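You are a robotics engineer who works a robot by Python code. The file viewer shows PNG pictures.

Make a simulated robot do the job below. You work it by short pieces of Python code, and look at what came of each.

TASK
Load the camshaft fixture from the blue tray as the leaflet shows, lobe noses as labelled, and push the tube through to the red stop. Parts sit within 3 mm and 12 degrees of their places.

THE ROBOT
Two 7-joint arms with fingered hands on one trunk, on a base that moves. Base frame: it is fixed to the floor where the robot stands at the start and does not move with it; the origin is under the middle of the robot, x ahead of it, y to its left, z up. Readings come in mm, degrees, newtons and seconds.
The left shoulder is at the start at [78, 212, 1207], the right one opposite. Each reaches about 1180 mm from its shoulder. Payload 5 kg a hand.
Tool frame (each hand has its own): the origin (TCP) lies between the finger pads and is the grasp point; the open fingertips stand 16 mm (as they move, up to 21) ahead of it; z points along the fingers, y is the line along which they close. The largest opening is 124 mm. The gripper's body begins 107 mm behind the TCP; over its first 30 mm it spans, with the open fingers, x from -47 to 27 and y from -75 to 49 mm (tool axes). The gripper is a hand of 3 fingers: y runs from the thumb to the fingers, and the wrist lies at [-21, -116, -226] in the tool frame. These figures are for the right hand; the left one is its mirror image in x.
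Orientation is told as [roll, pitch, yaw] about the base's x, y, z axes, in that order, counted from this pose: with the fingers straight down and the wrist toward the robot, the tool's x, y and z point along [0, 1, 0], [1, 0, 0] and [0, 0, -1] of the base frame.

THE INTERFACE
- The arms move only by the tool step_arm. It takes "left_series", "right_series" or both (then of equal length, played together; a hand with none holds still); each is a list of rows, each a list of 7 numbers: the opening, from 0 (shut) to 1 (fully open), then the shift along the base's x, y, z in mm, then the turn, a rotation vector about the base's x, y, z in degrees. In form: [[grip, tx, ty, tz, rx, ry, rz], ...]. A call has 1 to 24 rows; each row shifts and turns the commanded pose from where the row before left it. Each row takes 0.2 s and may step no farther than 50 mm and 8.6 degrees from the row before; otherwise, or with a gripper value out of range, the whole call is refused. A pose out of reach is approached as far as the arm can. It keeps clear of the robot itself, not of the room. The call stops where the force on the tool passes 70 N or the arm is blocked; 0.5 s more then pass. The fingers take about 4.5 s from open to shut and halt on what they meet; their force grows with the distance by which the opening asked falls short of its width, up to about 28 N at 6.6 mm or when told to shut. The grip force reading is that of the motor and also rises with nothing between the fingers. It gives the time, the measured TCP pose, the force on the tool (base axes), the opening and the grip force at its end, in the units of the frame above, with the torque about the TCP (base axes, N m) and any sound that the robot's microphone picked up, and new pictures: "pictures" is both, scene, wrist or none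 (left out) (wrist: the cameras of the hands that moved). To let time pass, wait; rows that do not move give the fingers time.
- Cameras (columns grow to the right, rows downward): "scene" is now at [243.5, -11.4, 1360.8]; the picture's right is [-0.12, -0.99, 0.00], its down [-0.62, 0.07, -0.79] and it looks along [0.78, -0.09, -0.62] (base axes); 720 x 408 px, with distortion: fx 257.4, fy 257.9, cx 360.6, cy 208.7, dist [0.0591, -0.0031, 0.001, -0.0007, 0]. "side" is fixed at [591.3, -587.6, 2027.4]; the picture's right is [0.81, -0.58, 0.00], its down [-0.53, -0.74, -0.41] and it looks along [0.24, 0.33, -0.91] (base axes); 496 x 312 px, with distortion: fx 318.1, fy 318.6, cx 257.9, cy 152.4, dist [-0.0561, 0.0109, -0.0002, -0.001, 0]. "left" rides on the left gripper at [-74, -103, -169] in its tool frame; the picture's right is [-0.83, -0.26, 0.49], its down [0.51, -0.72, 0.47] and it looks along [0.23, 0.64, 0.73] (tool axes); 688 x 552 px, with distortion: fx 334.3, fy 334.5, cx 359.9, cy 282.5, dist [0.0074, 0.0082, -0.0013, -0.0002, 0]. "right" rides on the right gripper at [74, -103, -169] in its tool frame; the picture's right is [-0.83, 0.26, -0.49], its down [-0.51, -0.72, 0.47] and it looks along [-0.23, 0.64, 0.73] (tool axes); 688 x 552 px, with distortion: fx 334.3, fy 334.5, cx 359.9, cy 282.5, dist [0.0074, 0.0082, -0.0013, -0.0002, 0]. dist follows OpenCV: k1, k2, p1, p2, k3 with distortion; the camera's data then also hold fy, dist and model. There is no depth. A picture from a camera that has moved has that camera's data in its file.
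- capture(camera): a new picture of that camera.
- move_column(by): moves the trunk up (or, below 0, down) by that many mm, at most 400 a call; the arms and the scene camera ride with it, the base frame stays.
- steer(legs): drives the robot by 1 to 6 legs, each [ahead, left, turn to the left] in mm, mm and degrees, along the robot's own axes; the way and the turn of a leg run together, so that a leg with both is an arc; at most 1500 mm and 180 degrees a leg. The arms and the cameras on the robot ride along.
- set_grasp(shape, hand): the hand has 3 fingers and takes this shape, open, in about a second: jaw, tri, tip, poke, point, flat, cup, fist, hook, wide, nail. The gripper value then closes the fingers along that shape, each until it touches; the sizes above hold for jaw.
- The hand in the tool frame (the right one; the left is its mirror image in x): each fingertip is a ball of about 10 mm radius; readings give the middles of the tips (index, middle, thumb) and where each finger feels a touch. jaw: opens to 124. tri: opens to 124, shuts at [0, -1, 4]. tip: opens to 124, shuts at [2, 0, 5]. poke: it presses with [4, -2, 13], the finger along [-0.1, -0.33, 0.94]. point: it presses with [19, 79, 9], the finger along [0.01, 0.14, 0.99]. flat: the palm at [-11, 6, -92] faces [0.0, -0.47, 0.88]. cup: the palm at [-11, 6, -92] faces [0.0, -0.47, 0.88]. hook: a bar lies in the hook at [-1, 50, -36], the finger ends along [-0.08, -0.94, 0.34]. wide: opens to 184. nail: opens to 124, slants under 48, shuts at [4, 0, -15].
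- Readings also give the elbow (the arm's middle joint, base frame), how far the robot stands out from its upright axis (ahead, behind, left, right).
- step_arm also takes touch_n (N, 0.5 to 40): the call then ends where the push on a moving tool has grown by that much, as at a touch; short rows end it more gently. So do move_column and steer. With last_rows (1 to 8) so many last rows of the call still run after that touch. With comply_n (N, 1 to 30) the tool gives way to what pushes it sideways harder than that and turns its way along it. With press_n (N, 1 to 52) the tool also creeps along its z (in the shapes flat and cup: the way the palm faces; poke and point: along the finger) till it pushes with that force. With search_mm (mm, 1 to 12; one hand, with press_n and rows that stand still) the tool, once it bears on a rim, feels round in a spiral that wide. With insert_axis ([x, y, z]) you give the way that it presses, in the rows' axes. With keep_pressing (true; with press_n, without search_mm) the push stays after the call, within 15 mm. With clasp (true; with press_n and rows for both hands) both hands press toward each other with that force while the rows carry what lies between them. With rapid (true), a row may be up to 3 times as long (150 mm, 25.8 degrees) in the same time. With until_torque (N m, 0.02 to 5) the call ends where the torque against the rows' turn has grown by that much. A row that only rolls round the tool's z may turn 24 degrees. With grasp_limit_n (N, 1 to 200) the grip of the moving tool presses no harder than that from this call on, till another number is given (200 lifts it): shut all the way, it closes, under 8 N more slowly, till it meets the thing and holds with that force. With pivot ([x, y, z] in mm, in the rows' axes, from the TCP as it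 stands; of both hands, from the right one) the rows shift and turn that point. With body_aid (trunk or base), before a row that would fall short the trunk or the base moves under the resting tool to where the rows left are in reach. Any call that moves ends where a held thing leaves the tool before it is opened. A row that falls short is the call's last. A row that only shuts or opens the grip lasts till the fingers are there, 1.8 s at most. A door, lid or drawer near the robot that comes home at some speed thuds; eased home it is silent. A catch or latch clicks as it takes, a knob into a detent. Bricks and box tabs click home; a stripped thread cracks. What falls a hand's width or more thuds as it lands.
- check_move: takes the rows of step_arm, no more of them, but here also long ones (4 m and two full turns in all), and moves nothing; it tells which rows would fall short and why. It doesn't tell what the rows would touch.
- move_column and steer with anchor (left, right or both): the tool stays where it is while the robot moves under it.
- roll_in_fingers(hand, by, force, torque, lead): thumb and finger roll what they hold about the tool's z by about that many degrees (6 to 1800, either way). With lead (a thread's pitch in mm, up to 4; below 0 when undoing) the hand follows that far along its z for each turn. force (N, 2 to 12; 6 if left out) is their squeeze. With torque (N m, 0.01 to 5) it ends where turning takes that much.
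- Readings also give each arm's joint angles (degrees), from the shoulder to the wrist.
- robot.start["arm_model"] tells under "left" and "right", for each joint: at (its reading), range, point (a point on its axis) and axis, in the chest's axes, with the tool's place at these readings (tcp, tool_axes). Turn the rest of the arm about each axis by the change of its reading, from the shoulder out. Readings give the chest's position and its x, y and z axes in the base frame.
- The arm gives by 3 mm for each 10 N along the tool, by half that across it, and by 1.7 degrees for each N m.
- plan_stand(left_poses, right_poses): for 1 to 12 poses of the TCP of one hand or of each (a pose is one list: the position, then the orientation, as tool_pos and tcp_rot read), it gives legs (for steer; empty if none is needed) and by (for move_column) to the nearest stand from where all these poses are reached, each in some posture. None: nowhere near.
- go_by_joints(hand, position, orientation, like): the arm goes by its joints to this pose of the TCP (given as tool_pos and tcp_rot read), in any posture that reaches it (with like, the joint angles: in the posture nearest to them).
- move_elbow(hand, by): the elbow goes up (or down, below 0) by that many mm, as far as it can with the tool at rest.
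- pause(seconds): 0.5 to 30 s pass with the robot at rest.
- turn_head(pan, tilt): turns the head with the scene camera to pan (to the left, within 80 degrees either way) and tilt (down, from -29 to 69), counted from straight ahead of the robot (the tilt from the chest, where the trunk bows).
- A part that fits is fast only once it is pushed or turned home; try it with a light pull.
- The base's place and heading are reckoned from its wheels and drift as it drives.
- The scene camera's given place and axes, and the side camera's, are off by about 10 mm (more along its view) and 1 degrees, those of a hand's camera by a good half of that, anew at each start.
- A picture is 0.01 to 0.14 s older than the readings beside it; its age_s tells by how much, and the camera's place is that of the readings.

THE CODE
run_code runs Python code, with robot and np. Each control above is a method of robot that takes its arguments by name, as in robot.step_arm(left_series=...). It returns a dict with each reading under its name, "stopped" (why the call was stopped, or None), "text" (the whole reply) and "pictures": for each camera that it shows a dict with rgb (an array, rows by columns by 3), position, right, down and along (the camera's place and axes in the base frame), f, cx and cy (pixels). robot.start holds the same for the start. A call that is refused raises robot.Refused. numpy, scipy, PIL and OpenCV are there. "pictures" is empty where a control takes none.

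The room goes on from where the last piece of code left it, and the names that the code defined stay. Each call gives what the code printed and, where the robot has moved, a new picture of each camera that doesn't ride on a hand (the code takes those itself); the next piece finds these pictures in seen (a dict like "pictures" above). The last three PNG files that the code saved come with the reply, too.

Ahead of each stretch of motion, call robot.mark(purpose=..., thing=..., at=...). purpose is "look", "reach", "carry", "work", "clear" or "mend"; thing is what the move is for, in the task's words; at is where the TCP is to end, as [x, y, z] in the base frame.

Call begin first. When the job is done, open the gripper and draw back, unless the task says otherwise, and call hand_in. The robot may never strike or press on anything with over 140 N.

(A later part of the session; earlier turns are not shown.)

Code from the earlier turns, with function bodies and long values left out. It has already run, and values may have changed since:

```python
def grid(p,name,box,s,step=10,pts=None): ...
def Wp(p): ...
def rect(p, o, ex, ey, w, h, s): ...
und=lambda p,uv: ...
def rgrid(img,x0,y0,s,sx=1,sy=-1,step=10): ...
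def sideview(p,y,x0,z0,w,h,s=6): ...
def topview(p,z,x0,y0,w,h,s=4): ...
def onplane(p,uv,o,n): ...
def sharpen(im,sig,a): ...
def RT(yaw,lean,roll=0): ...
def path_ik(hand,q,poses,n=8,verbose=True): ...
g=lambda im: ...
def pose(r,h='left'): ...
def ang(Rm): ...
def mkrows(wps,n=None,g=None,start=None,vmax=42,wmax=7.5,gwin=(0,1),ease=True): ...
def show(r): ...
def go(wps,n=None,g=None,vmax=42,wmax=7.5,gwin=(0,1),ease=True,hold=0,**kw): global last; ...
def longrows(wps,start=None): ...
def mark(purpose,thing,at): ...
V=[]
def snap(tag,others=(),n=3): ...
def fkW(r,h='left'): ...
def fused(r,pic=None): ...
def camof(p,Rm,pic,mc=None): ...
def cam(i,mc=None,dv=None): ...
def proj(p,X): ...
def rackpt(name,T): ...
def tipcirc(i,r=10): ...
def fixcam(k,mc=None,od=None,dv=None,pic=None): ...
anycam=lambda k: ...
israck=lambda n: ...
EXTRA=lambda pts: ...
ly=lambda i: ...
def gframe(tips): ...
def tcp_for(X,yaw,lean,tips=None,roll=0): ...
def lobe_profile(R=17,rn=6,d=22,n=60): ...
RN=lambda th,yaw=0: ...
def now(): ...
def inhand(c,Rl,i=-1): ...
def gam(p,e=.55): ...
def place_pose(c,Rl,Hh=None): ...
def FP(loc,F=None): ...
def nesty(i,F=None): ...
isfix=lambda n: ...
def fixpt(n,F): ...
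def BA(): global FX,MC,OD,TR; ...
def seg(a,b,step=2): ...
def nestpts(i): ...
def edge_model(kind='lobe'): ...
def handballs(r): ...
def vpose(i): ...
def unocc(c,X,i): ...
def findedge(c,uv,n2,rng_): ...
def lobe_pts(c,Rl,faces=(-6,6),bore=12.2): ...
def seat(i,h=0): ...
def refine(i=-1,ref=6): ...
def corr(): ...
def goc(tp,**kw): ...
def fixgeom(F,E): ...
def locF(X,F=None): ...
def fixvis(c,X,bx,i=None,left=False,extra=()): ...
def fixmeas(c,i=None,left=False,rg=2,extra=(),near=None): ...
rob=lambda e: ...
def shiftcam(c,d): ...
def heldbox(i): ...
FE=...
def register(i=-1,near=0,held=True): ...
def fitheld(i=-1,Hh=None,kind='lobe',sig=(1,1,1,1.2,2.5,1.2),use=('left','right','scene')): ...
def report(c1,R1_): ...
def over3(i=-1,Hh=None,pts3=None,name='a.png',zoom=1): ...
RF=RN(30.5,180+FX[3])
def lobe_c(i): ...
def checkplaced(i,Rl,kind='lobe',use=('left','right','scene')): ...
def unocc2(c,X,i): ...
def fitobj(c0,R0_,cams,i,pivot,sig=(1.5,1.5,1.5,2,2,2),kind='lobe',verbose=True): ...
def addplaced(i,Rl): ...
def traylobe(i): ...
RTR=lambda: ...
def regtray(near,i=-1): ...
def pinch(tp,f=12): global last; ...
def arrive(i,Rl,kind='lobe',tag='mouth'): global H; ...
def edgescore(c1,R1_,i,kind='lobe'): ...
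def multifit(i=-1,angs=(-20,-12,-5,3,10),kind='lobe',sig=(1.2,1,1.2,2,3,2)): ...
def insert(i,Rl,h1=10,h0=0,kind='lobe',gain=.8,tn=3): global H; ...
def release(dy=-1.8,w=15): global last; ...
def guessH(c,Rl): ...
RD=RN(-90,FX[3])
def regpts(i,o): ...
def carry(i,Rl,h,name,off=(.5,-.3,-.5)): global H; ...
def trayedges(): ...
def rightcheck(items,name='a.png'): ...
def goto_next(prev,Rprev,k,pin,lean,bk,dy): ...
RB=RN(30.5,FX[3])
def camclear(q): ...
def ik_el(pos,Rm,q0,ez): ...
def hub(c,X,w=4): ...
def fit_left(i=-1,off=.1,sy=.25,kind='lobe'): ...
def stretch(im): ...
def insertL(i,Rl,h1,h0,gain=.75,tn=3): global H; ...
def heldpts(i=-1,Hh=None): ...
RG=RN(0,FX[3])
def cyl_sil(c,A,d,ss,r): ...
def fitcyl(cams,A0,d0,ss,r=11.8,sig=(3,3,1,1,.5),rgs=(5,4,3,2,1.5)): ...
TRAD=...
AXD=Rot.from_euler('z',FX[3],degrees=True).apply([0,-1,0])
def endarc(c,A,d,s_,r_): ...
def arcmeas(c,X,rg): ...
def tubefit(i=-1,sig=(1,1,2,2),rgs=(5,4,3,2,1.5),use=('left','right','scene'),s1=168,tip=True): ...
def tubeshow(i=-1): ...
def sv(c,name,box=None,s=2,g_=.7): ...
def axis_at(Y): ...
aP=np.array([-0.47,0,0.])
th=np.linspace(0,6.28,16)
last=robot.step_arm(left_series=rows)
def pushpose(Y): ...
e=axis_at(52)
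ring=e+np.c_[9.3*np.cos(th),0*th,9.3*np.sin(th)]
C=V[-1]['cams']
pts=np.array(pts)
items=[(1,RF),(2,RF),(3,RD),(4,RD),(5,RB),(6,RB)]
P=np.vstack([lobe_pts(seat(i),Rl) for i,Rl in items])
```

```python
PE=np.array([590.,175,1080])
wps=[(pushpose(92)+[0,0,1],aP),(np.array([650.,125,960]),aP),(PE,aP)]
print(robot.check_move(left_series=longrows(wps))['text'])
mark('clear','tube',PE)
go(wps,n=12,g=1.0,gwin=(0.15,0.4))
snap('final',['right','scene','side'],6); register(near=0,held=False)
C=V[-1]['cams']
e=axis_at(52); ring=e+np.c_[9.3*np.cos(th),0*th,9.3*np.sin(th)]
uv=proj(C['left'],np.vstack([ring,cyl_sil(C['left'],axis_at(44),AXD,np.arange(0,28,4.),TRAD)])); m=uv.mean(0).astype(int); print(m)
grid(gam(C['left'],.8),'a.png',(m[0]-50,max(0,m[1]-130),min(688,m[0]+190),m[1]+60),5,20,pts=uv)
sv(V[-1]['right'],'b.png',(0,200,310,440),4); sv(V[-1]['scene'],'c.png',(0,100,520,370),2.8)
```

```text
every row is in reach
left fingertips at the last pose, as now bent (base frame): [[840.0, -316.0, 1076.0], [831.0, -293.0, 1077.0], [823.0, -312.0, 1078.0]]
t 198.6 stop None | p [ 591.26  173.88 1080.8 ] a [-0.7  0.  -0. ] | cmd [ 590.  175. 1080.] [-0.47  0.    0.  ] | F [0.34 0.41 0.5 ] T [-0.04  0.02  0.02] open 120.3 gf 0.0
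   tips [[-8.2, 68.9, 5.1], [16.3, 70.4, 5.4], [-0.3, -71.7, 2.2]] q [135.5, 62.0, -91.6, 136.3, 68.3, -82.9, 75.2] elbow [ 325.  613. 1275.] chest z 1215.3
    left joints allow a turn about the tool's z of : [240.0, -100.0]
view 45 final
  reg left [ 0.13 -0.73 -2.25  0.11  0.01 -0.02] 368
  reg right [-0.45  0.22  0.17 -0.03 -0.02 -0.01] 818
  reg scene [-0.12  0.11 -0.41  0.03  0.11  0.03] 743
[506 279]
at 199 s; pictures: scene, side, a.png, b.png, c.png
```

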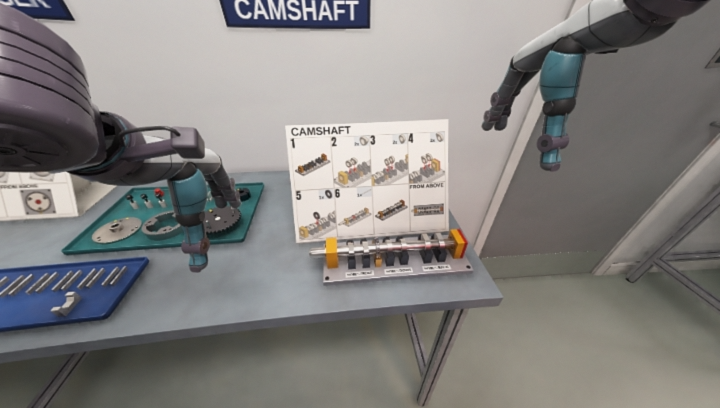

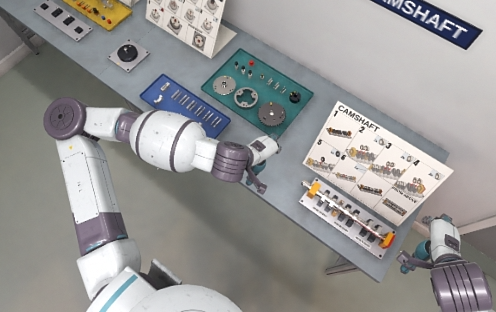

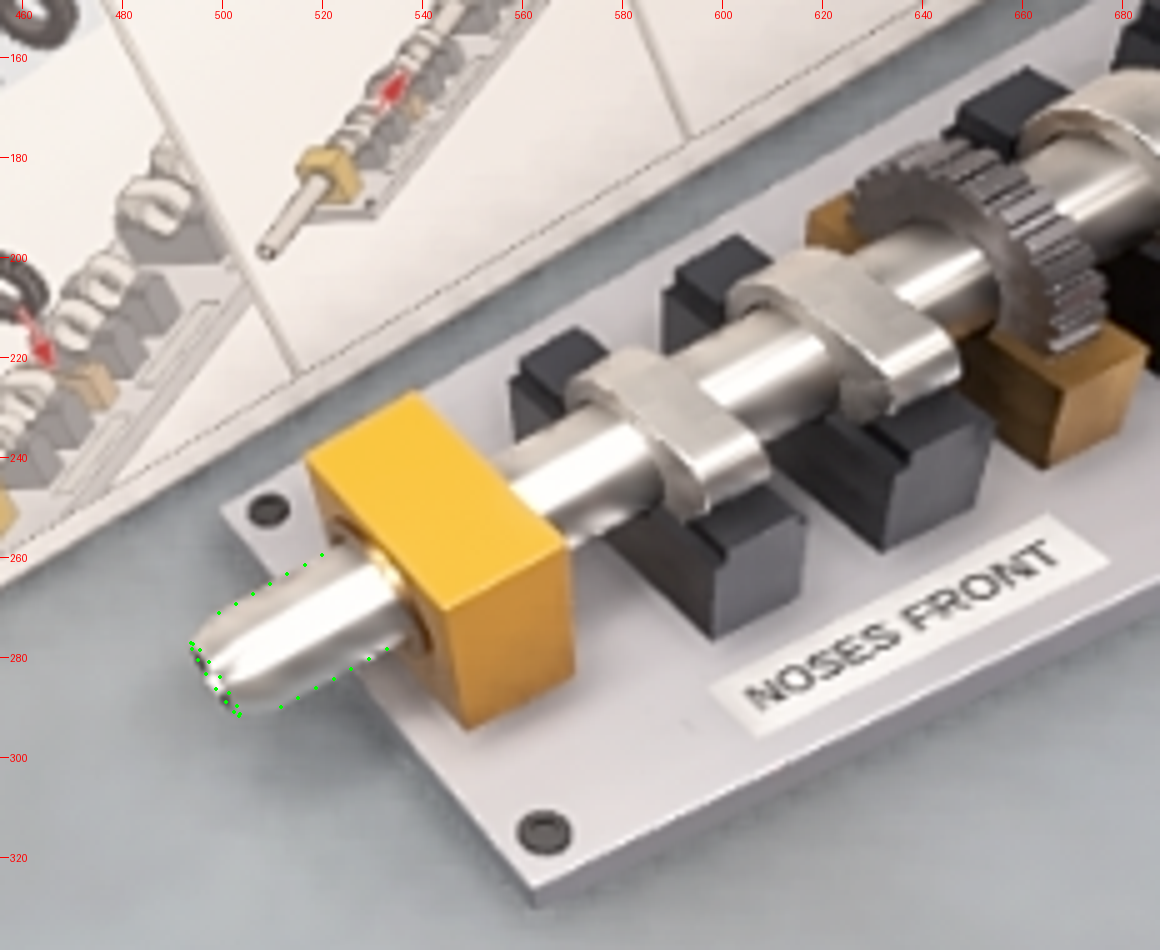

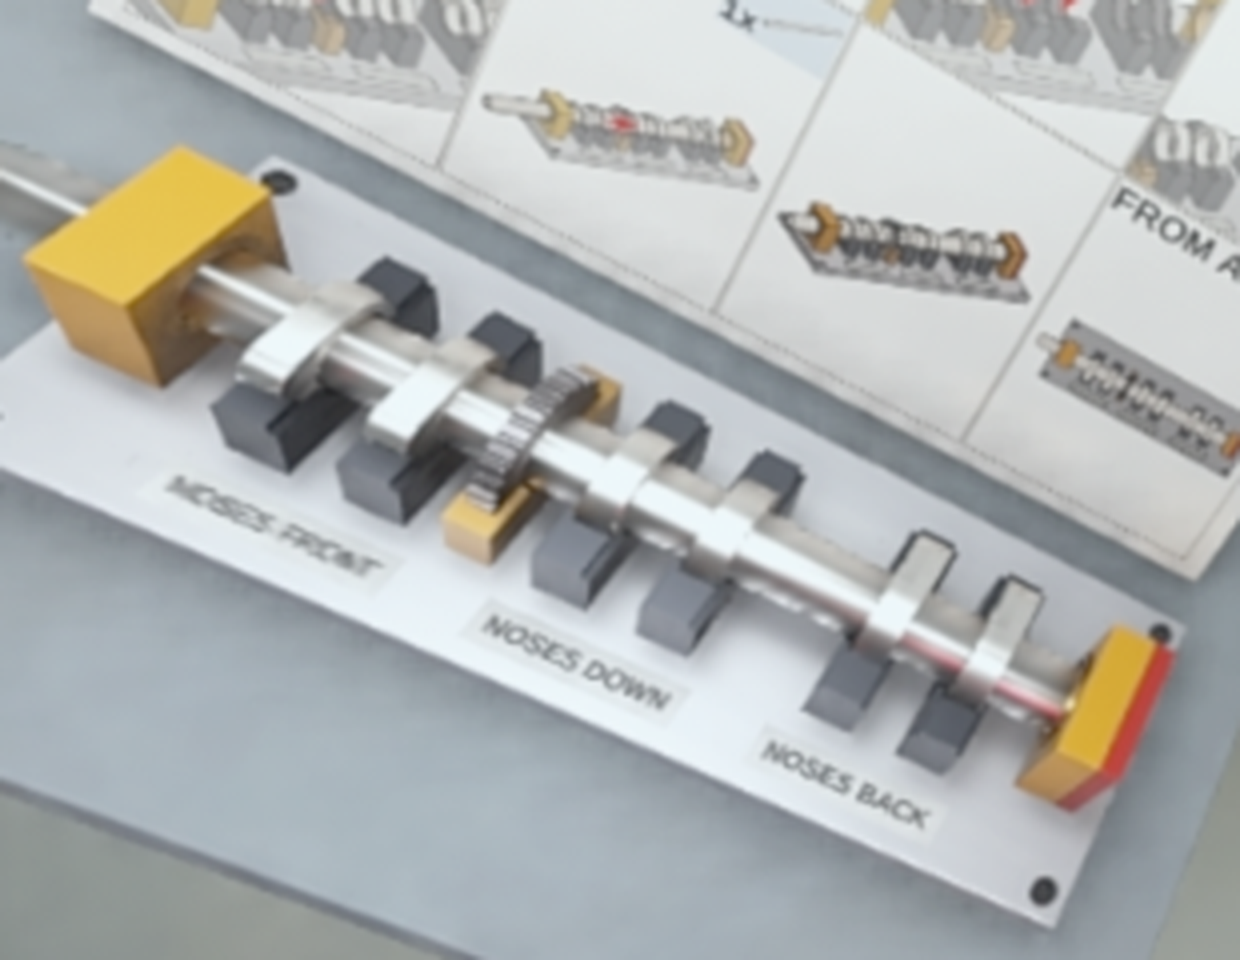

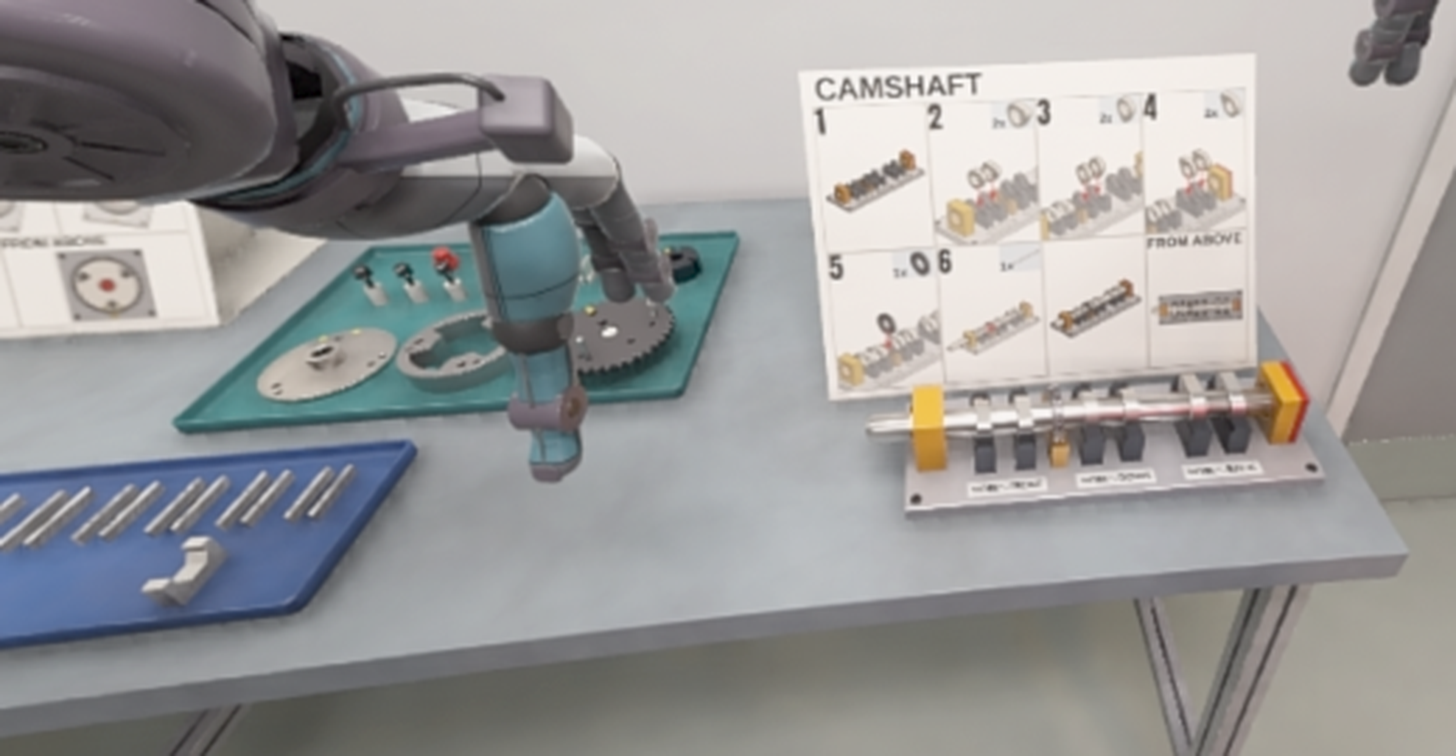

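Request:
hand_in()

```text
Handed in.
```

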